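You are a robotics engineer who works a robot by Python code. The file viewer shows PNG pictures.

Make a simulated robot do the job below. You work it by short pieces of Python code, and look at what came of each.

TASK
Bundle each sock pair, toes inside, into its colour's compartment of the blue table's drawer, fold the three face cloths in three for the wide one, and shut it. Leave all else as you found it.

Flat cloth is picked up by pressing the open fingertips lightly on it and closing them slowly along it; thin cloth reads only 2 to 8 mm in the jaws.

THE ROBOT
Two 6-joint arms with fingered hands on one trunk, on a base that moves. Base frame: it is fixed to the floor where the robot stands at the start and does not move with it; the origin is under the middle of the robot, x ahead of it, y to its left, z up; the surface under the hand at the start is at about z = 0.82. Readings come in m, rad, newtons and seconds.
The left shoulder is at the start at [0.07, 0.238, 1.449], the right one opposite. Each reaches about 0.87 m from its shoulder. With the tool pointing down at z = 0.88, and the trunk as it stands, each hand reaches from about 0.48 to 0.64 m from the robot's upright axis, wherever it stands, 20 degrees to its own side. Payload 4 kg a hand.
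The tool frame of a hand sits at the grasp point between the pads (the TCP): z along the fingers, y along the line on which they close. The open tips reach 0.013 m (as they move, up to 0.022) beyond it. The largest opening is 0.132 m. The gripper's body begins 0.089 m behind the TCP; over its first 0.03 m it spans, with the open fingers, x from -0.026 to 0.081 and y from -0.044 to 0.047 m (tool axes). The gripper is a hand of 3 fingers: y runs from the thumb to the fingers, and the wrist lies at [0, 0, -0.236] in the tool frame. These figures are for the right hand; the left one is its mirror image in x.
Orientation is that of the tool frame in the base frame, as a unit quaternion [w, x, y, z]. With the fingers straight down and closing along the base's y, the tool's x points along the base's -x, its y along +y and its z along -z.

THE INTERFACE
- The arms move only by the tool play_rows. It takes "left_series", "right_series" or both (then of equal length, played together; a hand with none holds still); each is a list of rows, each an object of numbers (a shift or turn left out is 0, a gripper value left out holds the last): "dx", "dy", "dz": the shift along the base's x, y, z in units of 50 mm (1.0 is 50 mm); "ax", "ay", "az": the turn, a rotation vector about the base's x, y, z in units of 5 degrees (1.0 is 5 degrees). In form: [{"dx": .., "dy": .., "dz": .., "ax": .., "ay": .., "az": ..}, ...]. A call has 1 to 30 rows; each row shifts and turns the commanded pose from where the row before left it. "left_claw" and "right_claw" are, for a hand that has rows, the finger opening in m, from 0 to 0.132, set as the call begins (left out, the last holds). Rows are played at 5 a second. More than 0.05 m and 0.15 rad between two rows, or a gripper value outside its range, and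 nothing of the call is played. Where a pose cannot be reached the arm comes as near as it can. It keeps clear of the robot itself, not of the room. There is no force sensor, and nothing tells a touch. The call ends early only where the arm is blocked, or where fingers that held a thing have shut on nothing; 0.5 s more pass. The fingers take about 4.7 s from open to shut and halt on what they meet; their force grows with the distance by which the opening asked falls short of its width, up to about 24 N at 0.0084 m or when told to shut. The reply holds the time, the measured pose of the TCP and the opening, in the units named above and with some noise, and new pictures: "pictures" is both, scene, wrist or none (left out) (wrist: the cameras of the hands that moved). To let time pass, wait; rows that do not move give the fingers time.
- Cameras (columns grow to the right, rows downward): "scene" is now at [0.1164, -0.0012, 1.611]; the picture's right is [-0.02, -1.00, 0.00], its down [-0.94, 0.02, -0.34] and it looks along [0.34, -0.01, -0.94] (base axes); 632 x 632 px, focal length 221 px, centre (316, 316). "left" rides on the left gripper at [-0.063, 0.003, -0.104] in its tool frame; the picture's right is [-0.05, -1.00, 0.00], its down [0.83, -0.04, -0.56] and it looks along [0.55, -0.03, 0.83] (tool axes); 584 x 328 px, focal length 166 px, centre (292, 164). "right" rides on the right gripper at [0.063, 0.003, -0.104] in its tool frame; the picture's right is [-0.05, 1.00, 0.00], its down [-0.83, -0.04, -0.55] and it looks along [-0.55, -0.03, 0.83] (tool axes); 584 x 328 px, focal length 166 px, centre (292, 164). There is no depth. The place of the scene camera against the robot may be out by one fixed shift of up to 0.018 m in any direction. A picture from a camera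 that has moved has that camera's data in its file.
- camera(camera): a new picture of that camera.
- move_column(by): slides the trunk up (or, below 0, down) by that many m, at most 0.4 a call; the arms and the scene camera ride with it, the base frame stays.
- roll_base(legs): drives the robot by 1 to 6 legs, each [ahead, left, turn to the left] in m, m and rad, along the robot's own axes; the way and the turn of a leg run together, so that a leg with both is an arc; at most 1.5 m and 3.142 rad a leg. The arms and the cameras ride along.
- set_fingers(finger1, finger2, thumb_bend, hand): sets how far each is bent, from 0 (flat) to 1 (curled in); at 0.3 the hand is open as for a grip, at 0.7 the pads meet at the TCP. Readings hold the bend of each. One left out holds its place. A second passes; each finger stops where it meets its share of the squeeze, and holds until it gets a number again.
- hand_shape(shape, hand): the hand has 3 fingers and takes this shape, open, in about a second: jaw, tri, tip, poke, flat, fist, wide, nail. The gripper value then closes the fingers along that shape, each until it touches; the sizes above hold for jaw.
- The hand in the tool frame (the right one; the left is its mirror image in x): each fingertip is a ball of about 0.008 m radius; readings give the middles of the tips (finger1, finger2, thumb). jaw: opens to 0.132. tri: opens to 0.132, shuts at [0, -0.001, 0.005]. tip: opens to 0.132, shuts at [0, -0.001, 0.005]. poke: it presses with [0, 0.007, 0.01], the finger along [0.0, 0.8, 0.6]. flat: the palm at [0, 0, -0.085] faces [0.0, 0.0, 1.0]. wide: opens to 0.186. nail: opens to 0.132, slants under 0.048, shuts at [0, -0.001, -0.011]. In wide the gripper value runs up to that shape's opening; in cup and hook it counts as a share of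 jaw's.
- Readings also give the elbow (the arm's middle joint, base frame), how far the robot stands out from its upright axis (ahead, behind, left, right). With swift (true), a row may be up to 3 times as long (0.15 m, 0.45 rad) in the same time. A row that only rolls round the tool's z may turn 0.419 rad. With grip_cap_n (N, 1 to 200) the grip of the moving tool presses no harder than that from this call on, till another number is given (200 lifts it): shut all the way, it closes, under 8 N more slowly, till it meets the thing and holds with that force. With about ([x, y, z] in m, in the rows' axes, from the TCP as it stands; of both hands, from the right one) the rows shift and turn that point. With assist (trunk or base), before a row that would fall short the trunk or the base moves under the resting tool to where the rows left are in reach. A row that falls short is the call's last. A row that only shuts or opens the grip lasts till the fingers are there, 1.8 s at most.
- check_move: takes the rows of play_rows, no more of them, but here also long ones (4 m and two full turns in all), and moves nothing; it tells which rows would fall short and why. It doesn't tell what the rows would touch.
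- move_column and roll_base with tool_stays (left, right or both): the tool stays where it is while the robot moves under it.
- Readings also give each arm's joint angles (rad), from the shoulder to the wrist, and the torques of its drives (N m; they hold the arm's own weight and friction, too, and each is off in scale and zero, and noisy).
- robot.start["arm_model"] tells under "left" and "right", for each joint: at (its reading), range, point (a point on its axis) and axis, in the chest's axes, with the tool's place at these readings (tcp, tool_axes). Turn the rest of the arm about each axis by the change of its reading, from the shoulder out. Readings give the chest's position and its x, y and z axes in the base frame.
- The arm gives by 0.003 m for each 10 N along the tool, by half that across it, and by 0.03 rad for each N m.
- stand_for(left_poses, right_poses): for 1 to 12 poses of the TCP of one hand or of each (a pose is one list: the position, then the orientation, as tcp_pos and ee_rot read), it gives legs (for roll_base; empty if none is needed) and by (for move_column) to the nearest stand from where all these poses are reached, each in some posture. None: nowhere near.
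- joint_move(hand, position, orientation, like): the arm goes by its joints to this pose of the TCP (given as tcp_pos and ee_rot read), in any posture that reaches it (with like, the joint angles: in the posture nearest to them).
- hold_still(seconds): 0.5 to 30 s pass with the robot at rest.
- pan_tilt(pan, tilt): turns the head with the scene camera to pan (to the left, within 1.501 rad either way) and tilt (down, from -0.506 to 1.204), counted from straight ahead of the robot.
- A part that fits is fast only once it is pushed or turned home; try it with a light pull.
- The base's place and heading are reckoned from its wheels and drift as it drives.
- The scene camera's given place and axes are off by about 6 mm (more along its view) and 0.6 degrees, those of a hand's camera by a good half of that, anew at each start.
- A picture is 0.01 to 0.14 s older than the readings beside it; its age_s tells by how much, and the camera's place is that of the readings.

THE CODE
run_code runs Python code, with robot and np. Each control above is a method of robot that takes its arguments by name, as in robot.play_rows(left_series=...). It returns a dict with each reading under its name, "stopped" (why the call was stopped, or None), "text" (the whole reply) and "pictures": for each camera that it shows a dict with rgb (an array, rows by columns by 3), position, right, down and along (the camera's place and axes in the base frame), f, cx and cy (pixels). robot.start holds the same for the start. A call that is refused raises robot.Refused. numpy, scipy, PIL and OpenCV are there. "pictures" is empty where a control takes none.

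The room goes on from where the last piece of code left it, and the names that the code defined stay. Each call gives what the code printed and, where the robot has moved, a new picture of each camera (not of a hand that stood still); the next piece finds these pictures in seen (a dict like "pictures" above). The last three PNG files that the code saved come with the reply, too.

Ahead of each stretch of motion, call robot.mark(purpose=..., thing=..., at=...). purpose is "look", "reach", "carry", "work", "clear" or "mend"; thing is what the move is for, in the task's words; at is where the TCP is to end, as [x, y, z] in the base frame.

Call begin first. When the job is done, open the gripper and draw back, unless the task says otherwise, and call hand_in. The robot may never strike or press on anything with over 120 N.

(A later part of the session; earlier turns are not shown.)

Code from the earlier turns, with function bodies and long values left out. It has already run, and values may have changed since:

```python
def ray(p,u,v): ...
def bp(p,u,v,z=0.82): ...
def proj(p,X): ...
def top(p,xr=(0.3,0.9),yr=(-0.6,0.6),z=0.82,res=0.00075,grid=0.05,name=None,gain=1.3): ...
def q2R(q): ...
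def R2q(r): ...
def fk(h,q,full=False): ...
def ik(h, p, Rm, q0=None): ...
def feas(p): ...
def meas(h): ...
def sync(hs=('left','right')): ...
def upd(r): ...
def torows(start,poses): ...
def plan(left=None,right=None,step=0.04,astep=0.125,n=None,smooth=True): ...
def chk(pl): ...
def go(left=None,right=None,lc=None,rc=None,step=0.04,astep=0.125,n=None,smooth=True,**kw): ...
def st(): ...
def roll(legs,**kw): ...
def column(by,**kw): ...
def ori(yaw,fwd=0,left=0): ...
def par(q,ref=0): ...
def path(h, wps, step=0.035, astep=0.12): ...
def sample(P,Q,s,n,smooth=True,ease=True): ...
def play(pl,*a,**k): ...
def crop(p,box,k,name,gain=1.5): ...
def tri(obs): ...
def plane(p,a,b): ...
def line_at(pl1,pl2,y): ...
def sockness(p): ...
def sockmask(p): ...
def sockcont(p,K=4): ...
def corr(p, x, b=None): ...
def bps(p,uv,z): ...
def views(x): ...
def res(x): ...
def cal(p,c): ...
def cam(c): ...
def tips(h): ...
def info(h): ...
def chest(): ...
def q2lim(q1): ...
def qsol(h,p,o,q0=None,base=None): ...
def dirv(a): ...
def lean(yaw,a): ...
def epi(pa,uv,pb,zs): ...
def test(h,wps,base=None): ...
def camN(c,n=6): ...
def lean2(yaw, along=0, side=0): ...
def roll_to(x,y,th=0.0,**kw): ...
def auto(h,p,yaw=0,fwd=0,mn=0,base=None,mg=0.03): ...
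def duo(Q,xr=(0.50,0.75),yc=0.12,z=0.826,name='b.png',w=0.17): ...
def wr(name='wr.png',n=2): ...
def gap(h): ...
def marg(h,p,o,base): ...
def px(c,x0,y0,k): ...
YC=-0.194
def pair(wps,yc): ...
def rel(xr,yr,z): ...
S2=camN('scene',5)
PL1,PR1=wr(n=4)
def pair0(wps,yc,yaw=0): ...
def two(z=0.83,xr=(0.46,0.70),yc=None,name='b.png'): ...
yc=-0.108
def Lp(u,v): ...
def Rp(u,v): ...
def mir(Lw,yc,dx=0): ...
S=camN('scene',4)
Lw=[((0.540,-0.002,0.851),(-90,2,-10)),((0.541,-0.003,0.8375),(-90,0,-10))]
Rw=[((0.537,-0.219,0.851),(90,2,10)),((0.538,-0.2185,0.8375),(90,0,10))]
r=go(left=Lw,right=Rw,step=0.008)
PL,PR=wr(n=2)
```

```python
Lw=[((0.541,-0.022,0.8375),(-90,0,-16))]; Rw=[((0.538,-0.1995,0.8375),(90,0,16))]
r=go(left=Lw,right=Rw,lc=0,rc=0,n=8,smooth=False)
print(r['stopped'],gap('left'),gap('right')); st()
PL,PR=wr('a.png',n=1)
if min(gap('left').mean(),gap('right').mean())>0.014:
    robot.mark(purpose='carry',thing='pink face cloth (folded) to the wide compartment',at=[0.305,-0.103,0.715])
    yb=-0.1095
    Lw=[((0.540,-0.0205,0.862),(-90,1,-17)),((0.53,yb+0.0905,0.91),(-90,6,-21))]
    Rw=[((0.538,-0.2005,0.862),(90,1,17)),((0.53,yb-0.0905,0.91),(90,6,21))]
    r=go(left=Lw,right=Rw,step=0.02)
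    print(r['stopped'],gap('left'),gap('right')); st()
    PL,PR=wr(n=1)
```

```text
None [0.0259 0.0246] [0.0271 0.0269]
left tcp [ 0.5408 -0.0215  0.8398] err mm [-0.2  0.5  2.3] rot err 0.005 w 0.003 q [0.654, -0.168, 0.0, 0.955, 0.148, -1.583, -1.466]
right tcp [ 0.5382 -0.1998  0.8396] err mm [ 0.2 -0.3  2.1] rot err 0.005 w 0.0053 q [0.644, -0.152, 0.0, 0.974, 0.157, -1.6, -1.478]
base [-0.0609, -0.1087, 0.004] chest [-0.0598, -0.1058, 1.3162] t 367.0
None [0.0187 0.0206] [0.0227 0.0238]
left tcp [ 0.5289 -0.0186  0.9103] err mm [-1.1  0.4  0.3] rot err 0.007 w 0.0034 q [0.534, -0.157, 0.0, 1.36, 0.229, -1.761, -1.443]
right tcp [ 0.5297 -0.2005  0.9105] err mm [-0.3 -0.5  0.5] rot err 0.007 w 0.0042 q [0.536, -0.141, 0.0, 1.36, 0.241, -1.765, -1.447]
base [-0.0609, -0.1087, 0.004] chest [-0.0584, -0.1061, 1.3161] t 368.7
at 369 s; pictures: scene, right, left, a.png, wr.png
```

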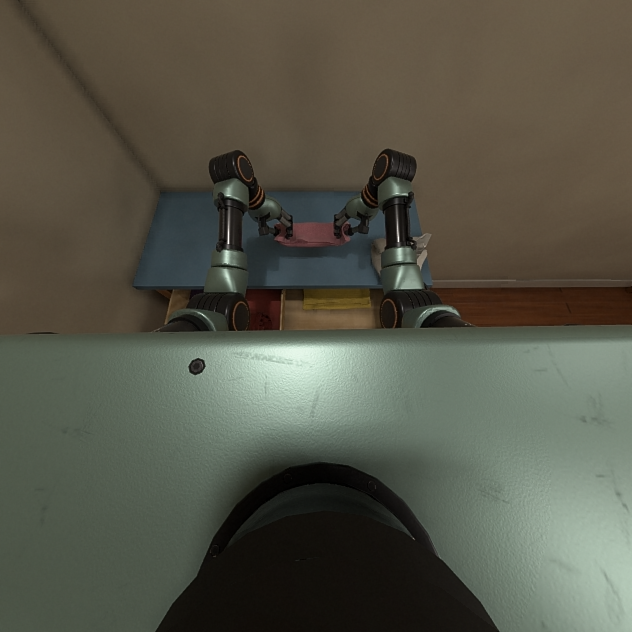

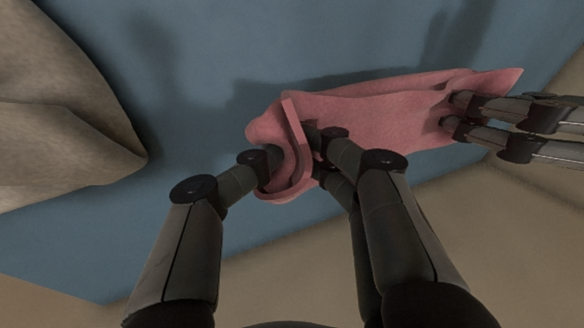

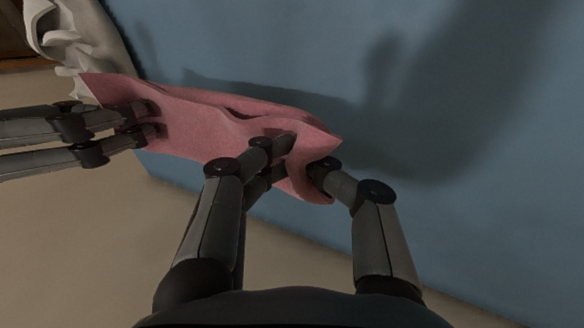

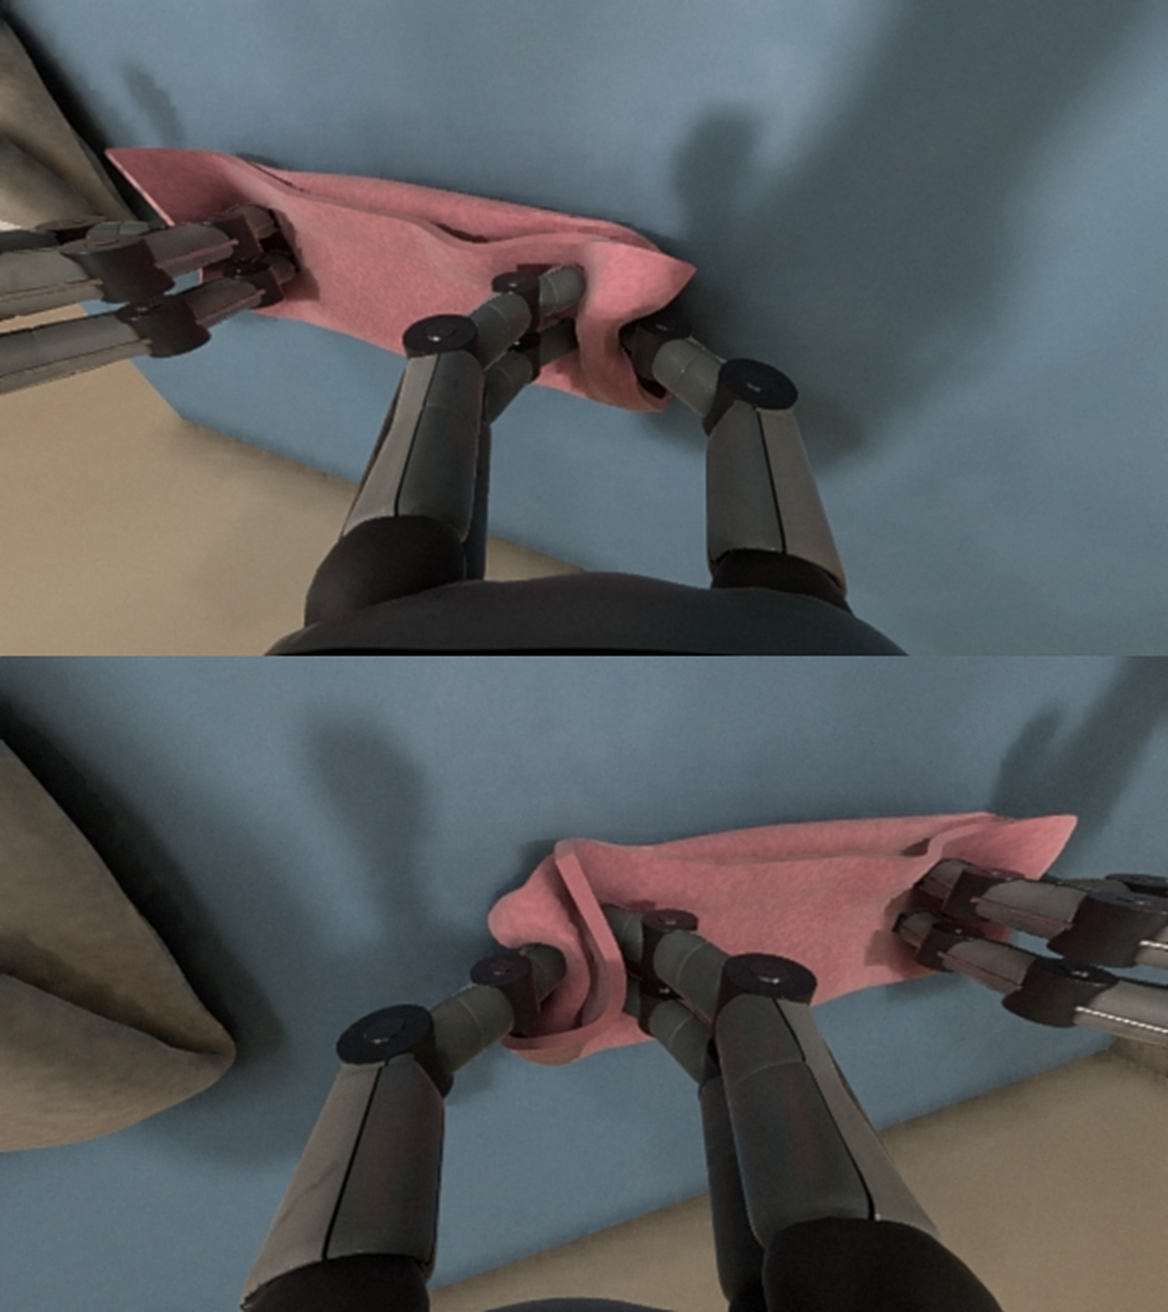

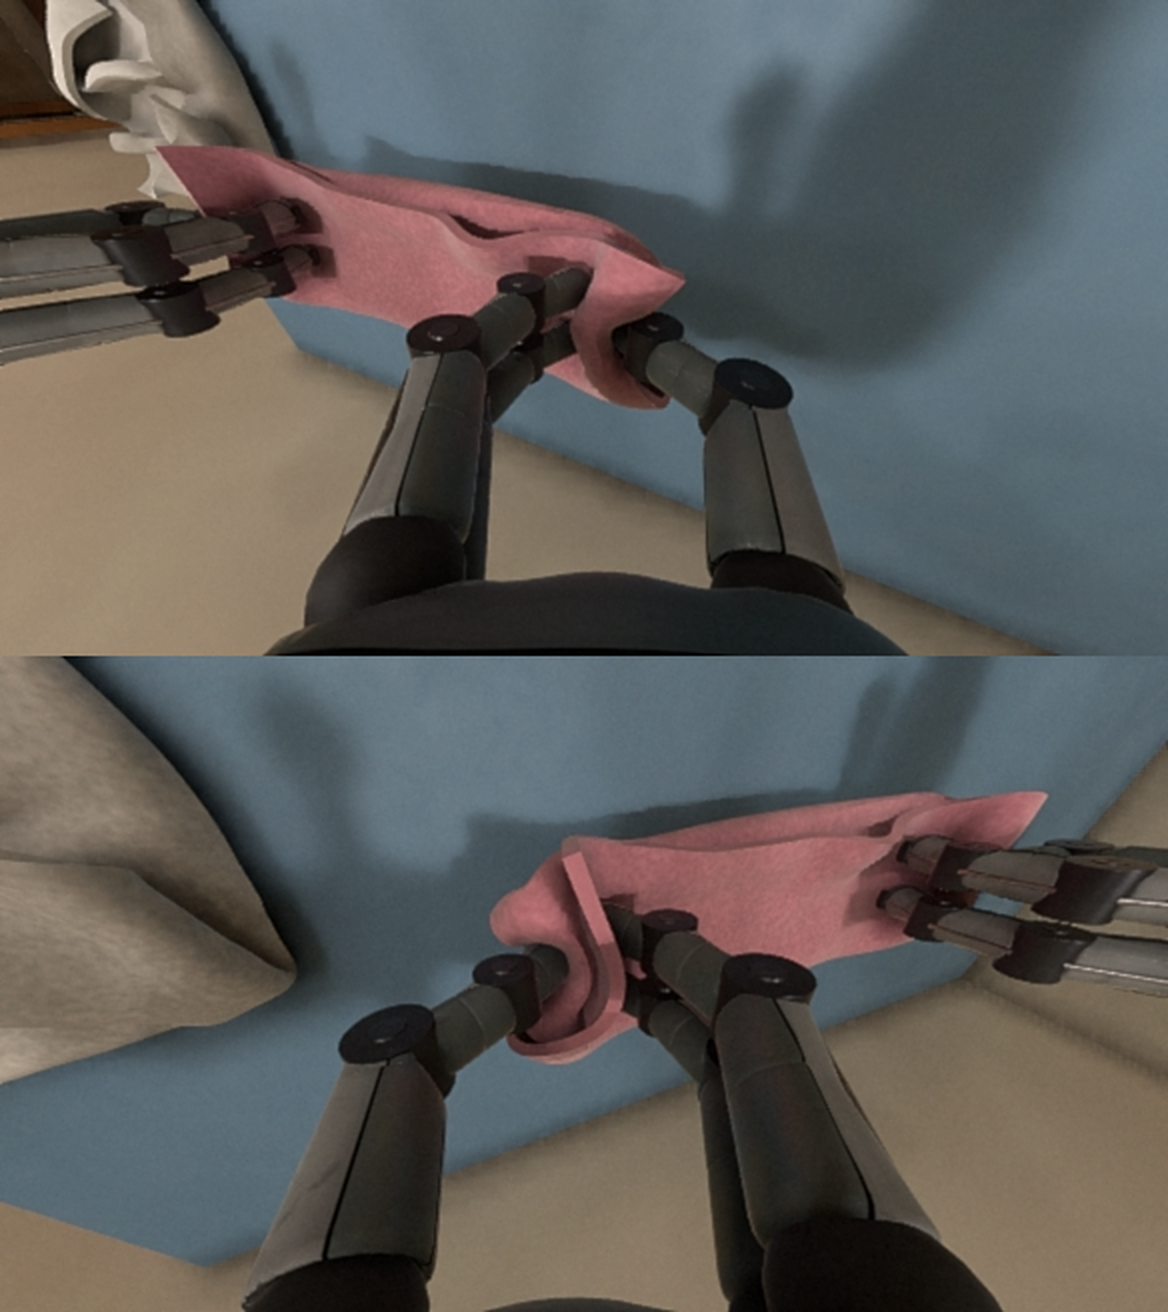

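```python
for bx in [-0.26,-0.275,-0.29]:
  for f in [12,18,24]:
    print(bx,f,[marg('left',(x,YC+d,z),(-90,ff,-i),(bx,YC,0,1.316)) for x,d,z,ff,i in [(0.305,0.091,0.82,min(f,12),20),(0.305,0.091,0.718,f,15),(0.305,0.108,0.72,f,9)]])
```

```text
-0.26 12 [(0.008, 1.36, -1.47, 0.0), (0.011, 0.97, -1.14, 0.0), (-0.001, 1.0, -1.17, 0.0)]
-0.26 18 [(0.008, 1.36, -1.47, 0.0), (-0.02, 1.08, -1.05, 0.0), (-0.03, 1.11, -1.08, 0.0)]
-0.26 24 [(0.008, 1.36, -1.47, 0.0), (-0.021, 1.15, -0.95, 0.0), (-0.041, 1.18, -0.97, 0.0)]
-0.275 12 [(0.031, 1.29, -1.45, 0.0), (0.04, 0.88, -1.11, 0.0), (0.027, 0.91, -1.14, 0.0)]
-0.275 18 [(0.031, 1.29, -1.45, 0.0), (0.003, 0.99, -1.03, 0.0), (-0.007, 1.02, -1.06, 0.0)]
-0.275 24 [(0.031, 1.29, -1.45, 0.0), (-0.02, 1.08, -0.93, 0.0), (-0.03, 1.11, -0.95, 0.0)]
-0.29 12 [(0.055, 1.21, -1.42, 0.0), (0.074, 0.76, -1.06, 0.0), (0.051, 0.8, -1.09, 0.0)]
-0.29 18 [(0.055, 1.21, -1.42, 0.0), (0.032, 0.9, -1.0, 0.0), (0.009, 0.93, -1.03, 0.0)]
-0.29 24 [(0.055, 1.21, -1.42, 0.0), (-0.002, 0.99, -0.91, 0.0), (-0.015, 1.03, -0.93, 0.0)]
at 369 s; pictures: none, as the robot has not moved
```

```python
r=roll_to(-0.285,-0.194,0.0)
print(r['stopped'],gap('left'),gap('right')); st()
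PL,PR=wr(n=2)
S=camN('scene',4); top(S,(0.1,0.5),(-0.45,0.08),0.785,0.0005,0.05,'top.png',1.4)
```

```text
None [0.0187 0.0206] [0.0227 0.0238]
left tcp [ 0.3009 -0.1085  0.9103] err mm [0. 0. 0.] rot err 0.0 w 0.0034 q [0.536, -0.157, 0.0, 1.354, 0.23, -1.759, -1.443]
right tcp [ 0.2991 -0.2901  0.9101] err mm [0. 0. 0.] rot err 0.0 w 0.0042 q [0.536, -0.141, 0.0, 1.356, 0.241, -1.763, -1.447]
base [-0.2948, -0.1904, -0.01] chest [-0.2882, -0.1891, 1.3162] t 371.1
at 371 s; pictures: scene, right, left, wr.png, top.png
```

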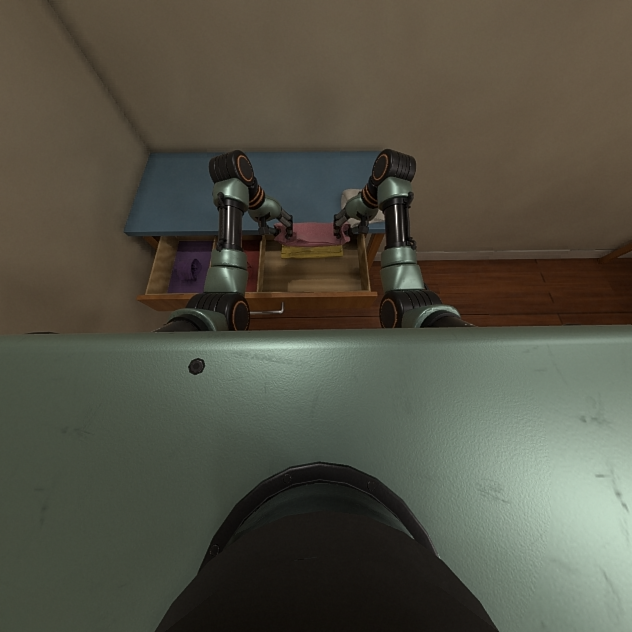

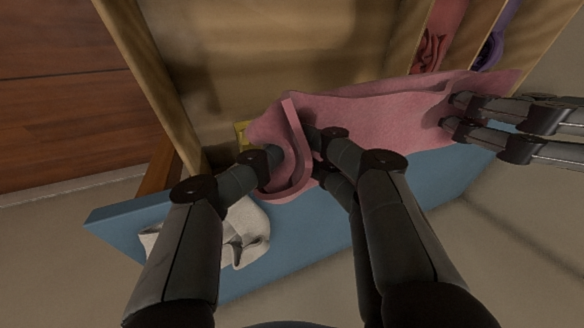

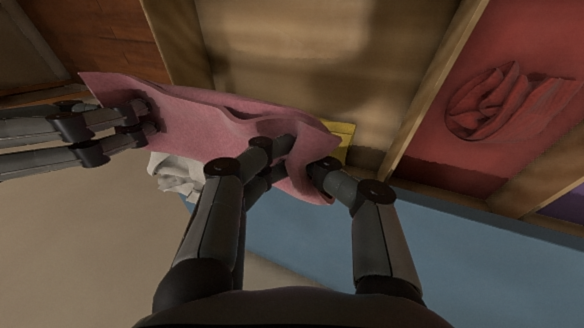

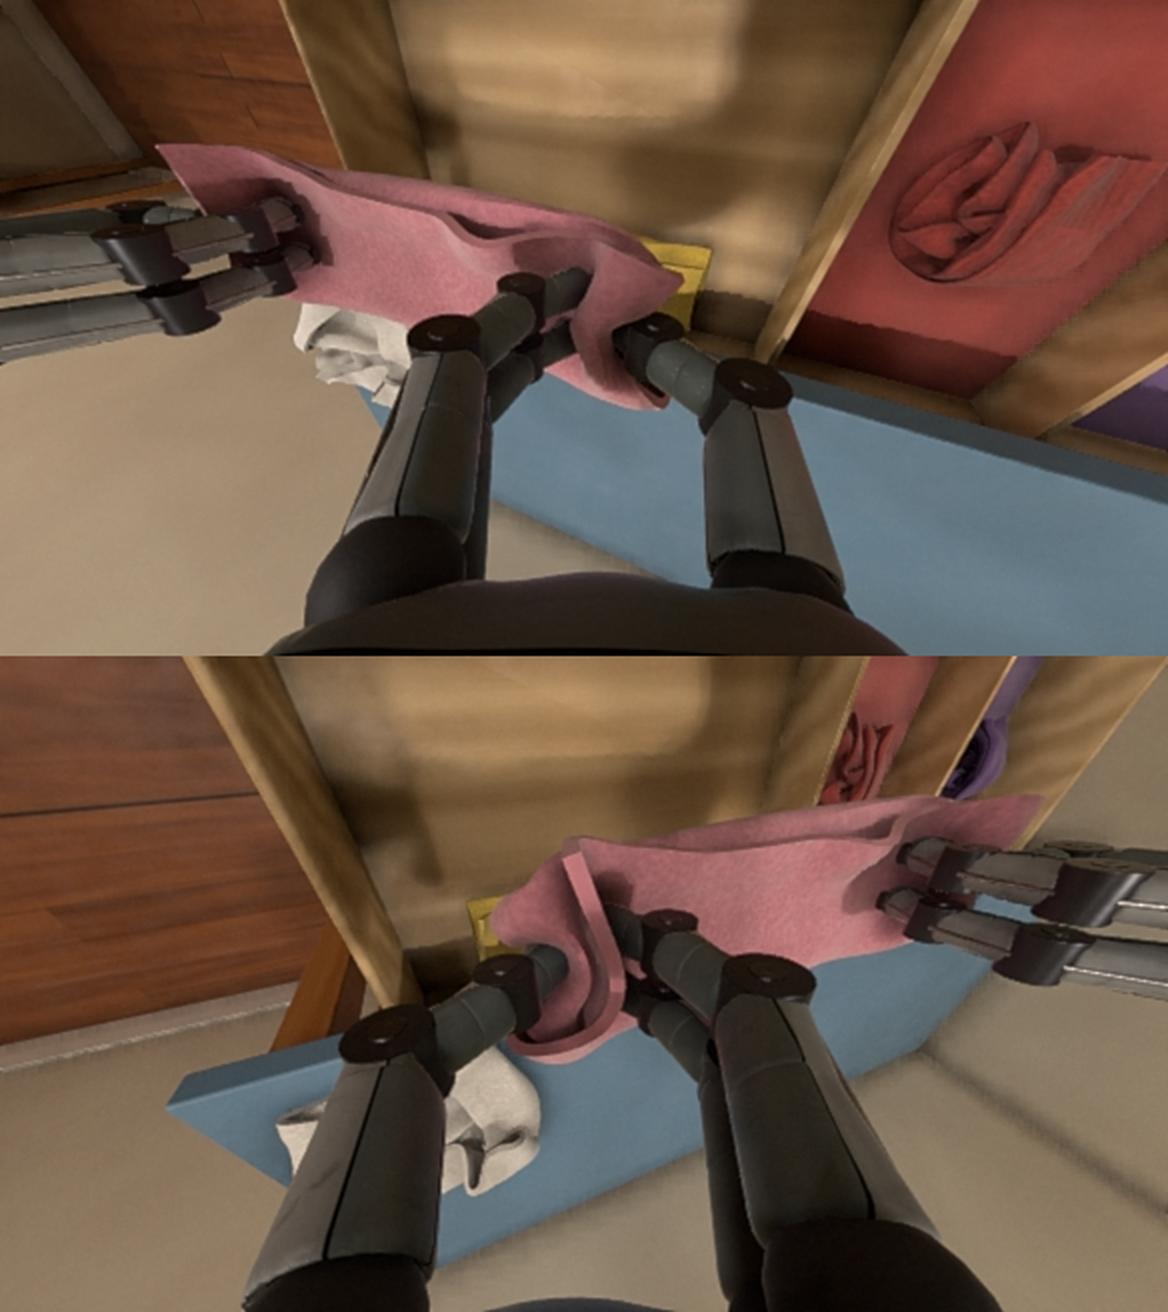

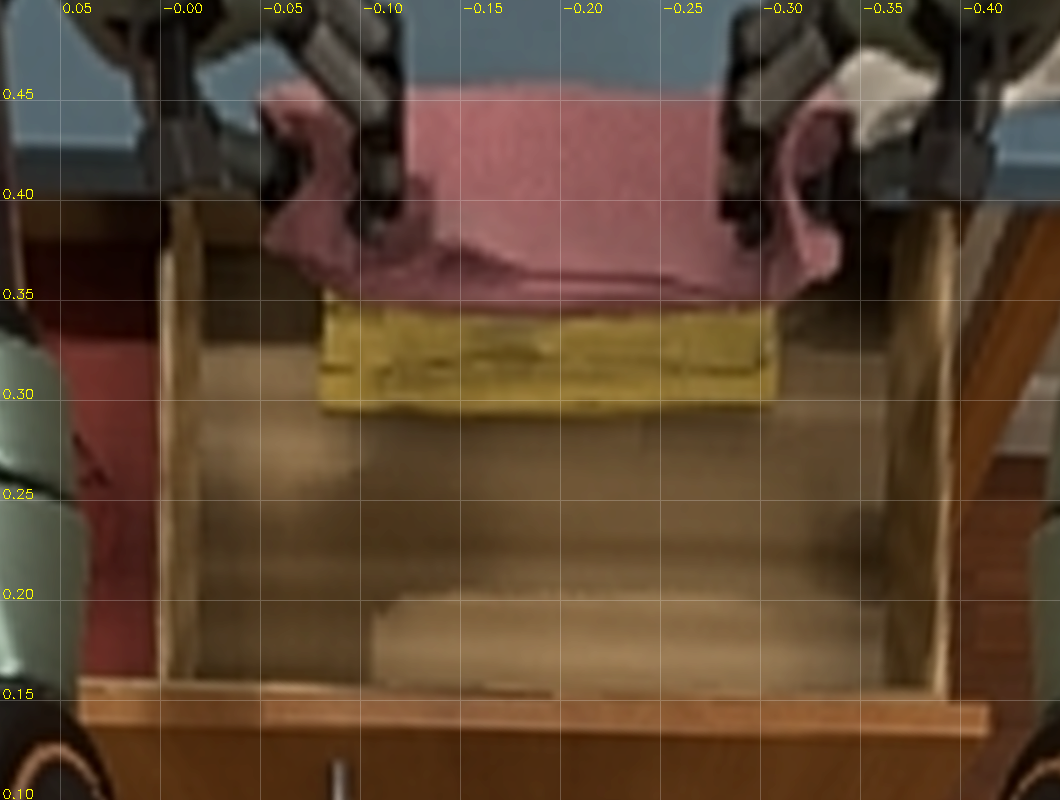

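```python
YC=-0.196
wps=[(0.303,0.091,0.82,9,19),(0.305,0.091,0.745,12,16),(0.305,0.091,0.720,12,14)]
r=go(**pair(wps,YC),step=0.03)
print(r['stopped'],gap('left'),gap('right')); st()
PL,PR=wr('a.png',n=1)
robot.mark(purpose='clear',thing='pink face cloth',at=[0.305,YC+0.109,0.722])
r=go(**pair([(0.305,0.109,0.7225,12,9)],YC),lc=0.044,rc=0.044,n=8,smooth=False)
print(r['stopped']); st()
PL,PR=wr()
```

```text
None [0.0172 0.0206] [0.0227 0.0223]
left tcp [ 0.3051 -0.1057  0.7194] err mm [ 0.1 -0.7 -0.6] rot err 0.005 w 0.0034 q [0.501, -0.162, 0.0, 0.808, 0.099, -1.084, -1.538]
right tcp [ 0.3049 -0.286   0.7193] err mm [-0.1  1.  -0.7] rot err 0.005 w 0.0042 q [0.515, -0.159, 0.0, 0.785, 0.112, -1.079, -1.562]
base [-0.2947, -0.1904, -0.01] chest [-0.2875, -0.1891, 1.3162] t 373.2
None
left tcp [ 0.3055 -0.0865  0.7223] err mm [ 0.5  0.5 -0.2] rot err 0.005 w 0.0448 q [0.487, -0.169, 0.0, 0.852, -0.012, -1.117, -1.494]
right tcp [ 0.3051 -0.3047  0.7222] err mm [ 0.1  0.3 -0.3] rot err 0.003 w 0.0445 q [0.506, -0.166, 0.0, 0.824, -0.003, -1.112, -1.517]
base [-0.2947, -0.1904, -0.01] chest [-0.2878, -0.1891, 1.3162] t 375.2
at 375 s; pictures: scene, right, left, a.png, wr.png
```

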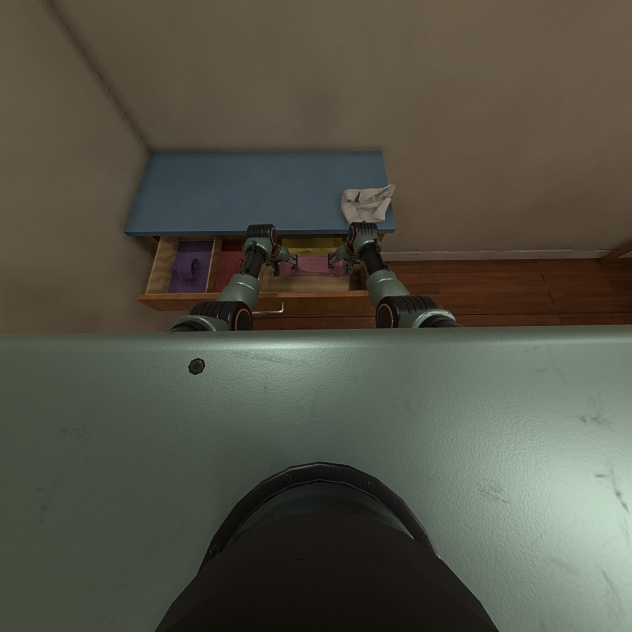

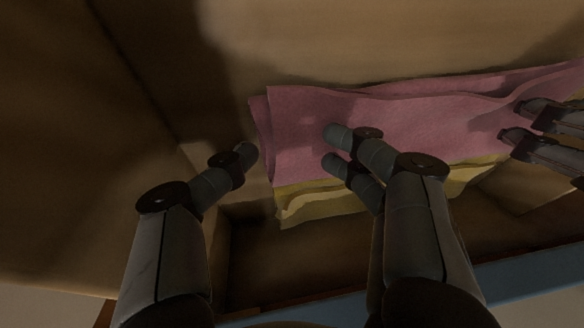

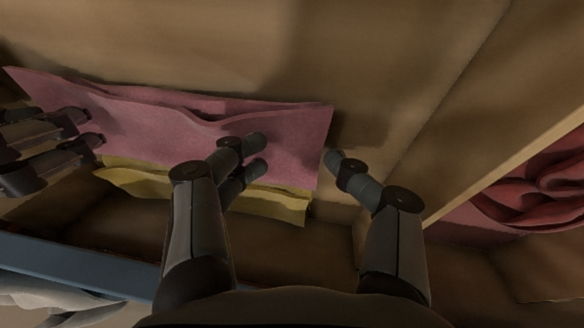

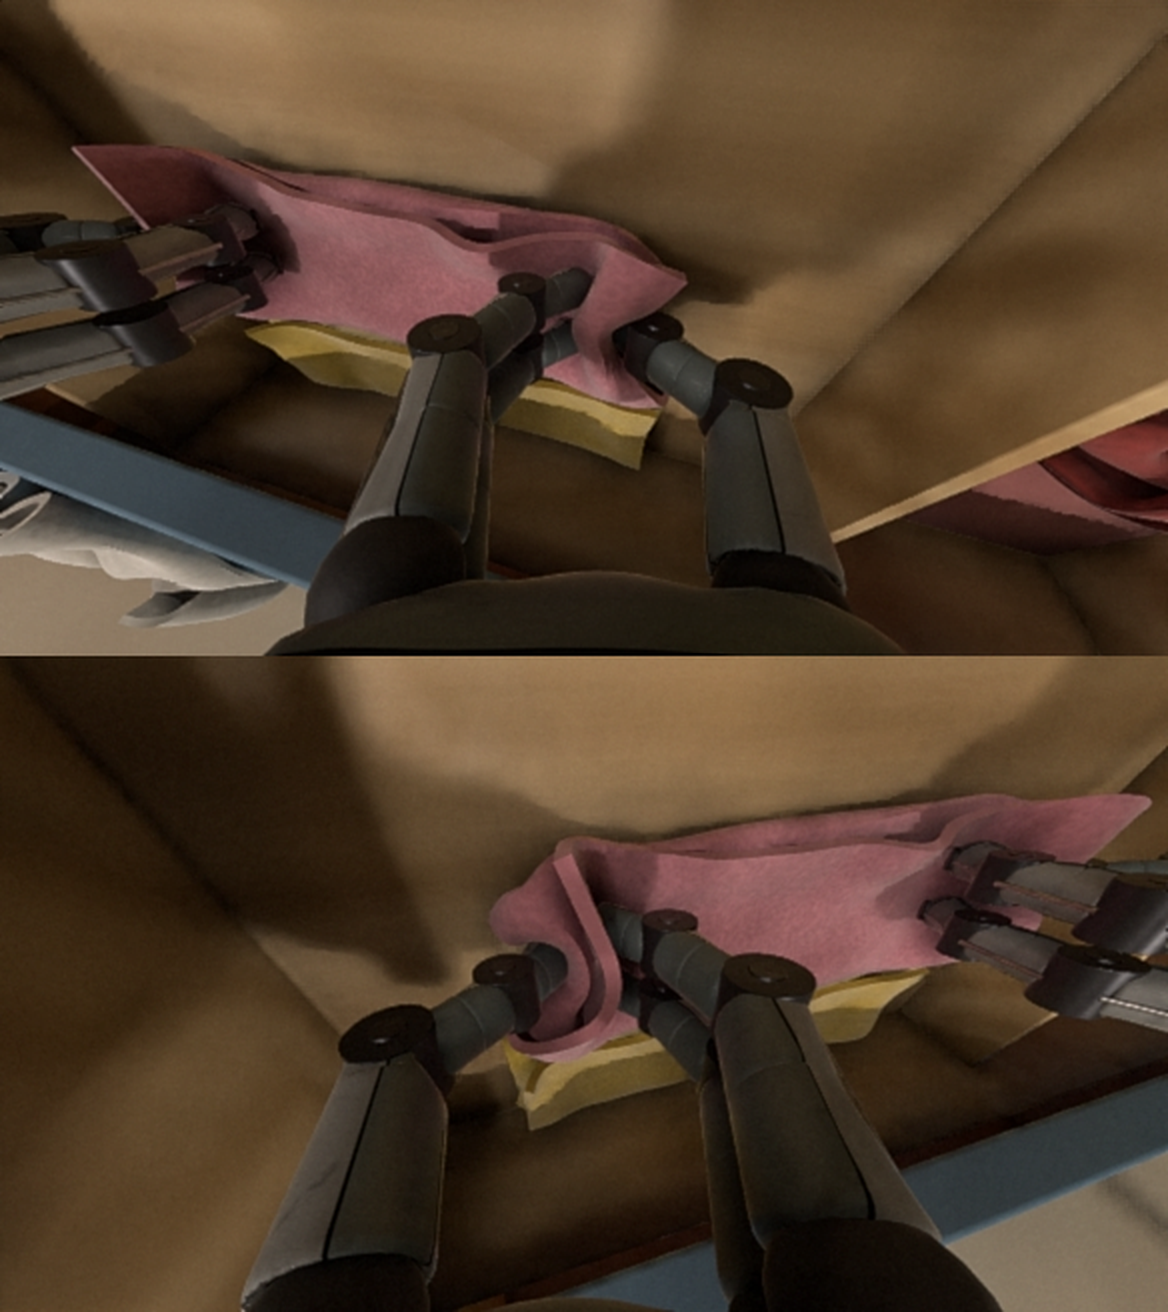

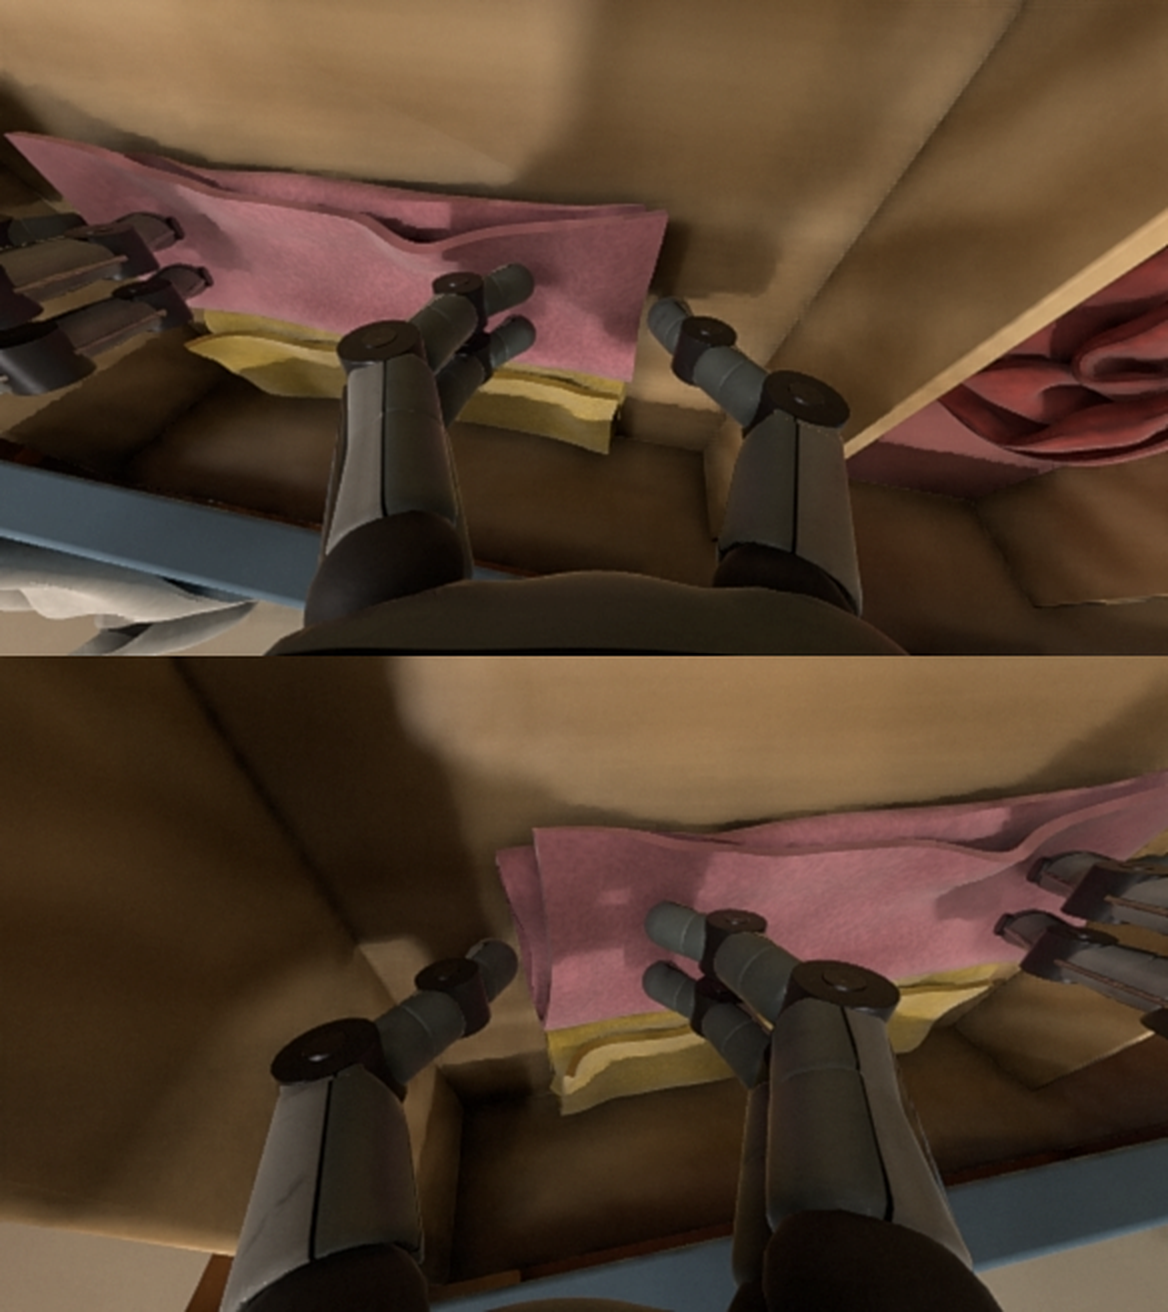

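```python
Sw=camN('scene',10)
top(Sw,(0.36,0.63),(-0.56,-0.28),0.835,0.0003,0.02,'a.png',1.3)
crop(PR1,(120,75,300,240),6,'b.png',1.5)
top(S2,(0.36,0.63),(-0.56,-0.28),0.835,0.0003,0.02,'c.png',1.3)
```

```text
at 375 s; pictures: a.png, b.png, c.png
```

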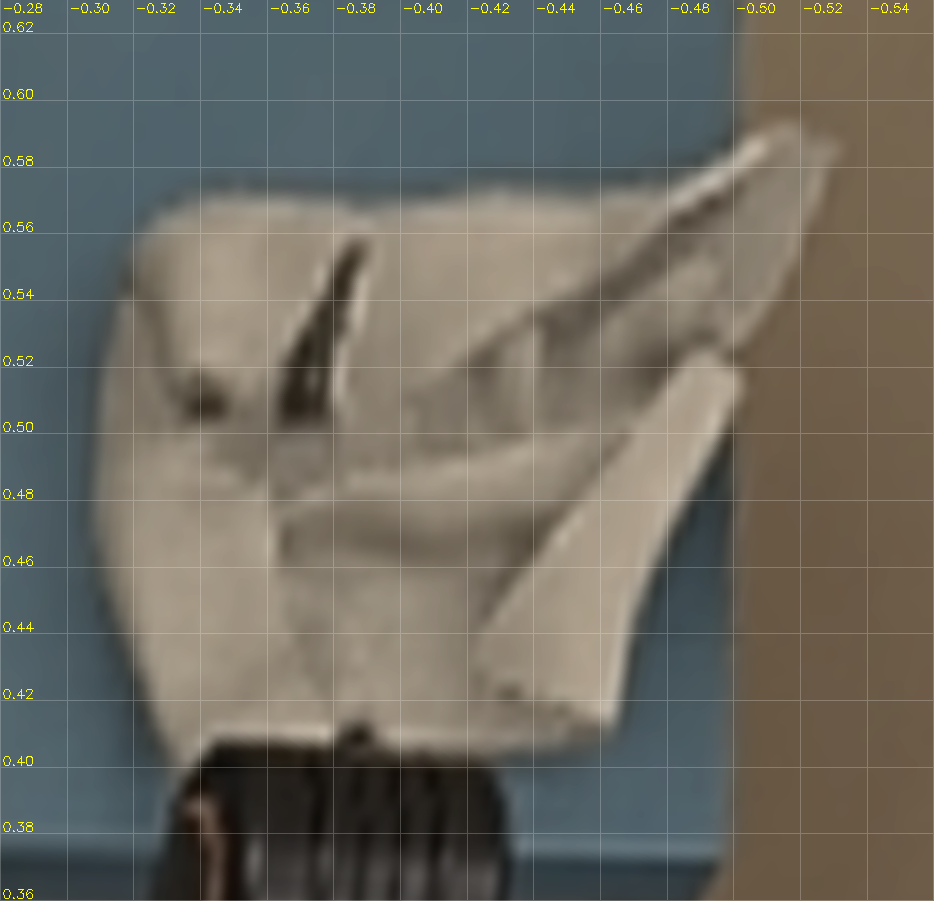

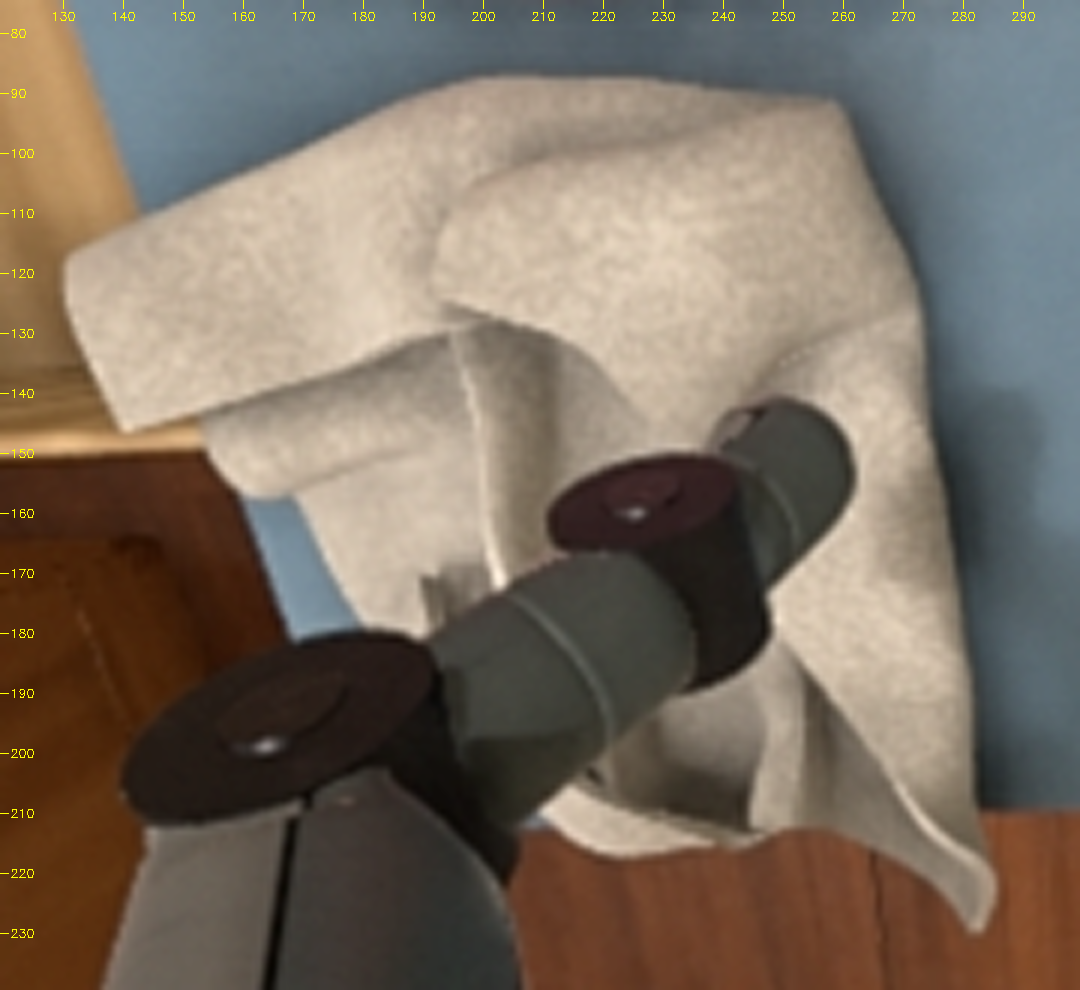

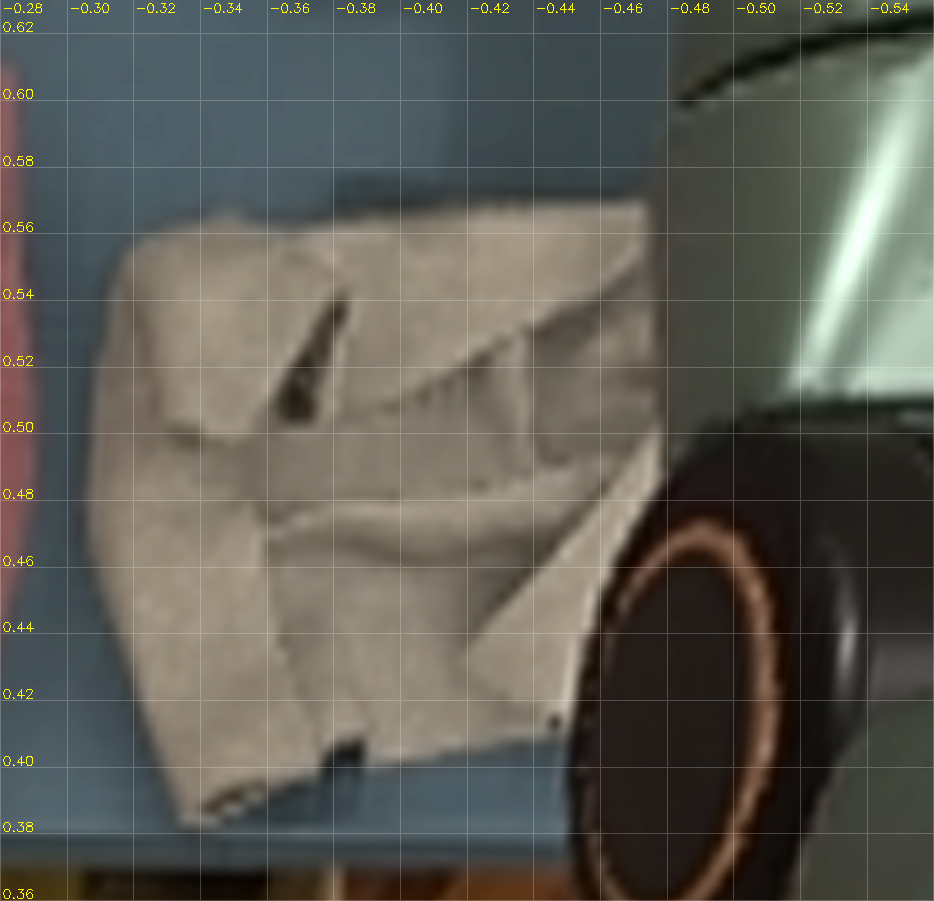

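```python
robot.mark(purpose='clear',thing='pink face cloth',at=[0.285,YC+0.115,0.94])
wps=[(0.303,0.109,0.76,11,11),(0.295,0.112,0.84,9,15),(0.28,0.115,0.945,10,18)]
P=pair(wps,YC)
for (p,o),(p2,o2) in zip(P['left'],P['right']): print(marg('left',p,o,None),marg('right',p2,o2,None))
r=go(**P,lc=0.04,rc=0.04)
print(r['stopped']); st()
S=camN('scene',4); crop(S,(230,160,410,320),5,'c.png',1.7)
PLw0,PRw0=wr(n=3)
```

```text
(0.044, 1.01, -1.27, 0.0) (0.05, 0.98, -1.26, 0.0)
(0.047, 1.29, -1.56, 0.0) (0.05, 1.27, -1.56, 0.0)
(0.05, 1.6, -1.86, 0.0) (0.067, 1.58, -1.86, 0.0)
None
left tcp [ 0.28   -0.0801  0.9454] err mm [0.  0.9 0.4] rot err 0.003 w 0.0384 q [0.449, -0.152, 0.0, 1.62, 0.168, -1.869, -1.438]
right tcp [ 0.28   -0.3114  0.9455] err mm [ 0.  -0.4  0.5] rot err 0.005 w 0.0395 q [0.464, -0.147, 0.0, 1.599, 0.178, -1.871, -1.459]
base [-0.2947, -0.1904, -0.01] chest [-0.2877, -0.189, 1.3161] t 377.3
at 377 s; pictures: scene, right, left, c.png, wr.png
```

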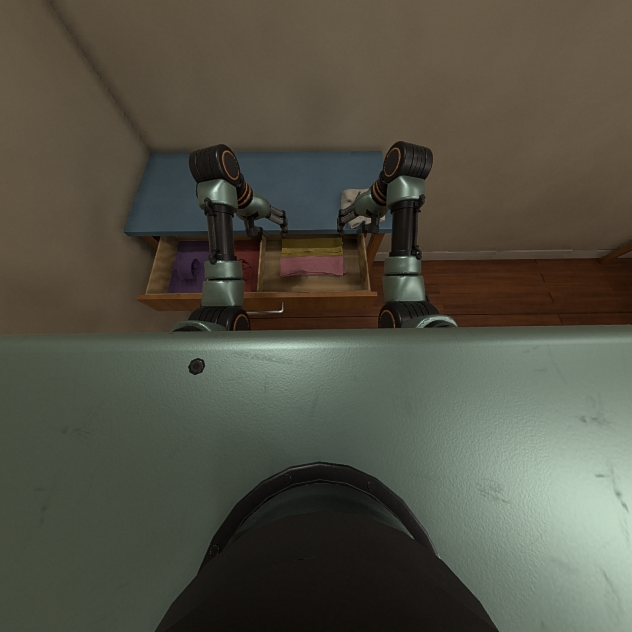

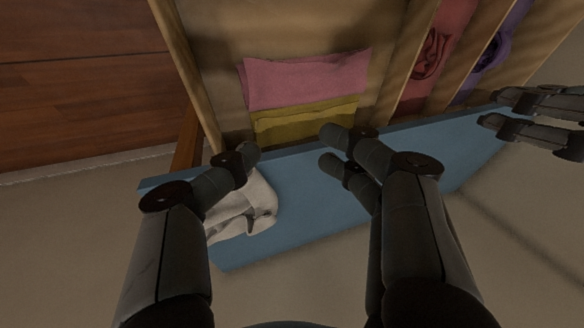

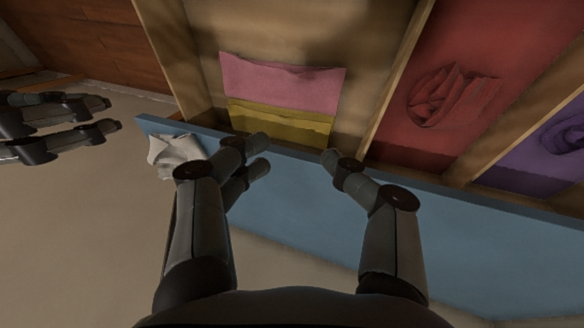

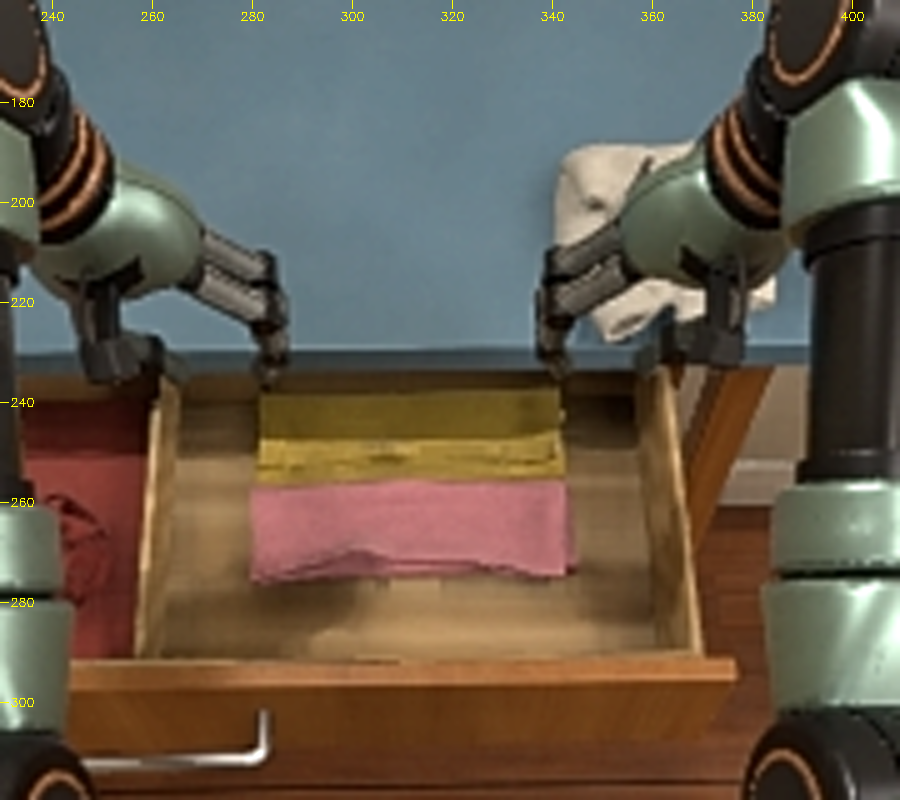

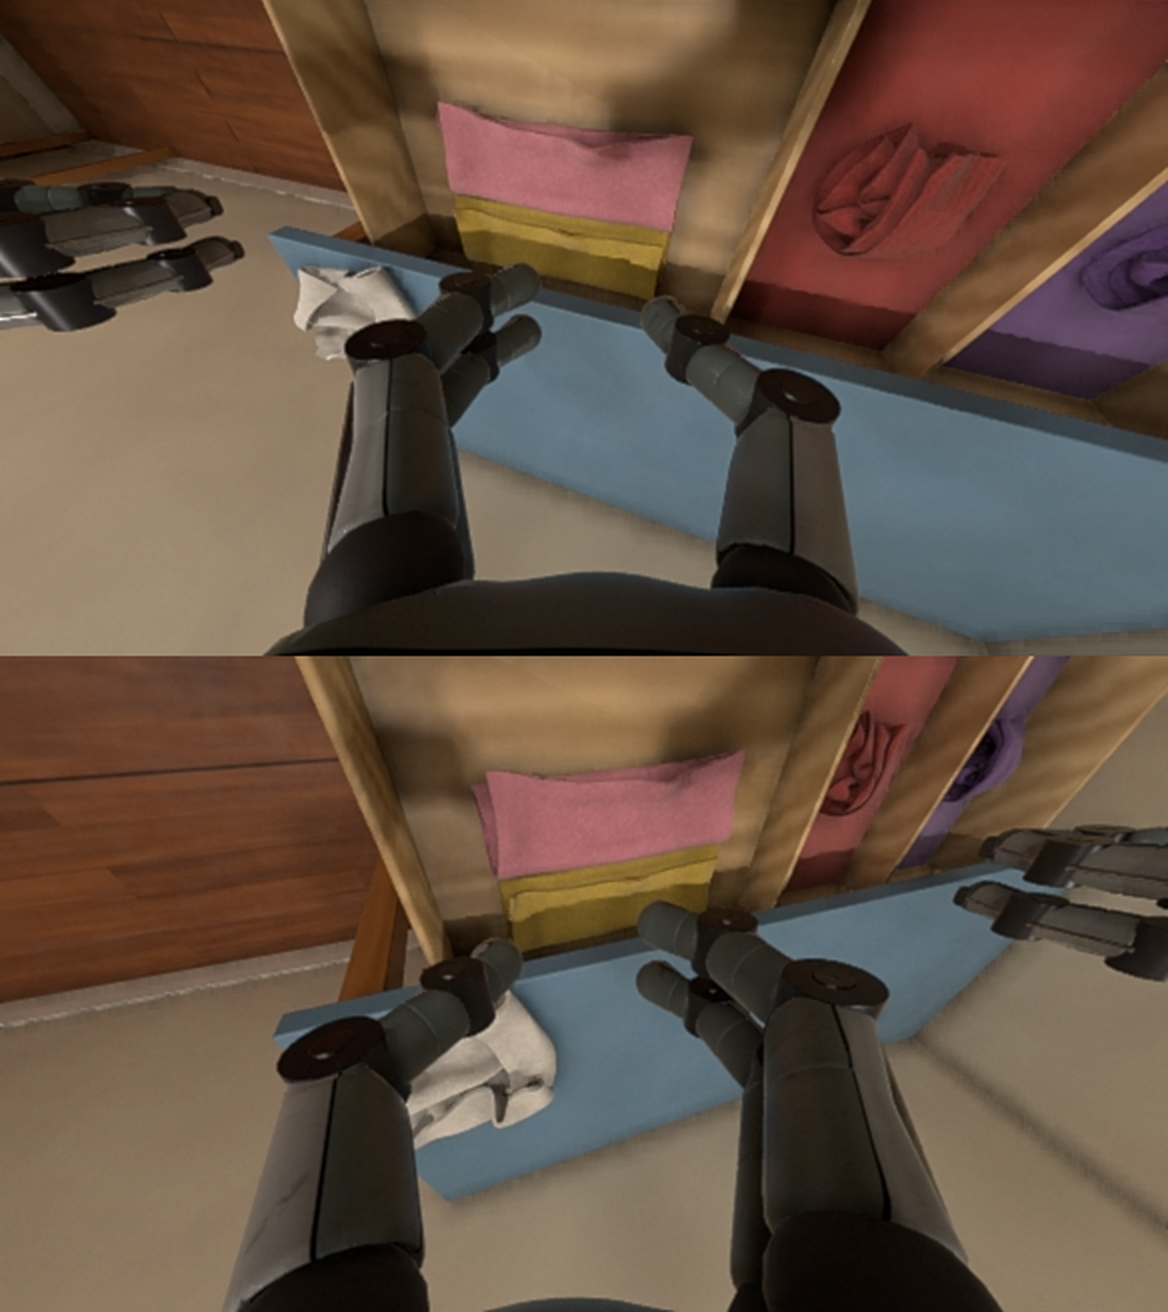

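```python
robot.mark(purpose='reach',thing='white face cloth, near corners',at=[0.43,-0.37,0.86])
r=roll_to(-0.125,-0.39,0.0)
print(r['stopped']); st()
Sw1=camN('scene',8); top(Sw1,(0.36,0.63),(-0.56,-0.28),0.835,0.0003,0.02,'a.png',1.3)
PLw1,PRw1=wr(n=5)
```

```text
None
left tcp [ 0.4433 -0.27    0.9462] err mm [0. 0. 0.] rot err 0.0 w 0.0384 q [0.447, -0.154, 0.0, 1.623, 0.166, -1.871, -1.44]
right tcp [ 0.4454 -0.5009  0.9469] err mm [0. 0. 0.] rot err 0.0 w 0.0395 q [0.459, -0.145, 0.0, 1.604, 0.183, -1.869, -1.459]
base [-0.1247, -0.3855, -0.005] chest [-0.1235, -0.3828, 1.3162] t 379.3
at 379 s; pictures: scene, right, left, a.png, wr.png
```

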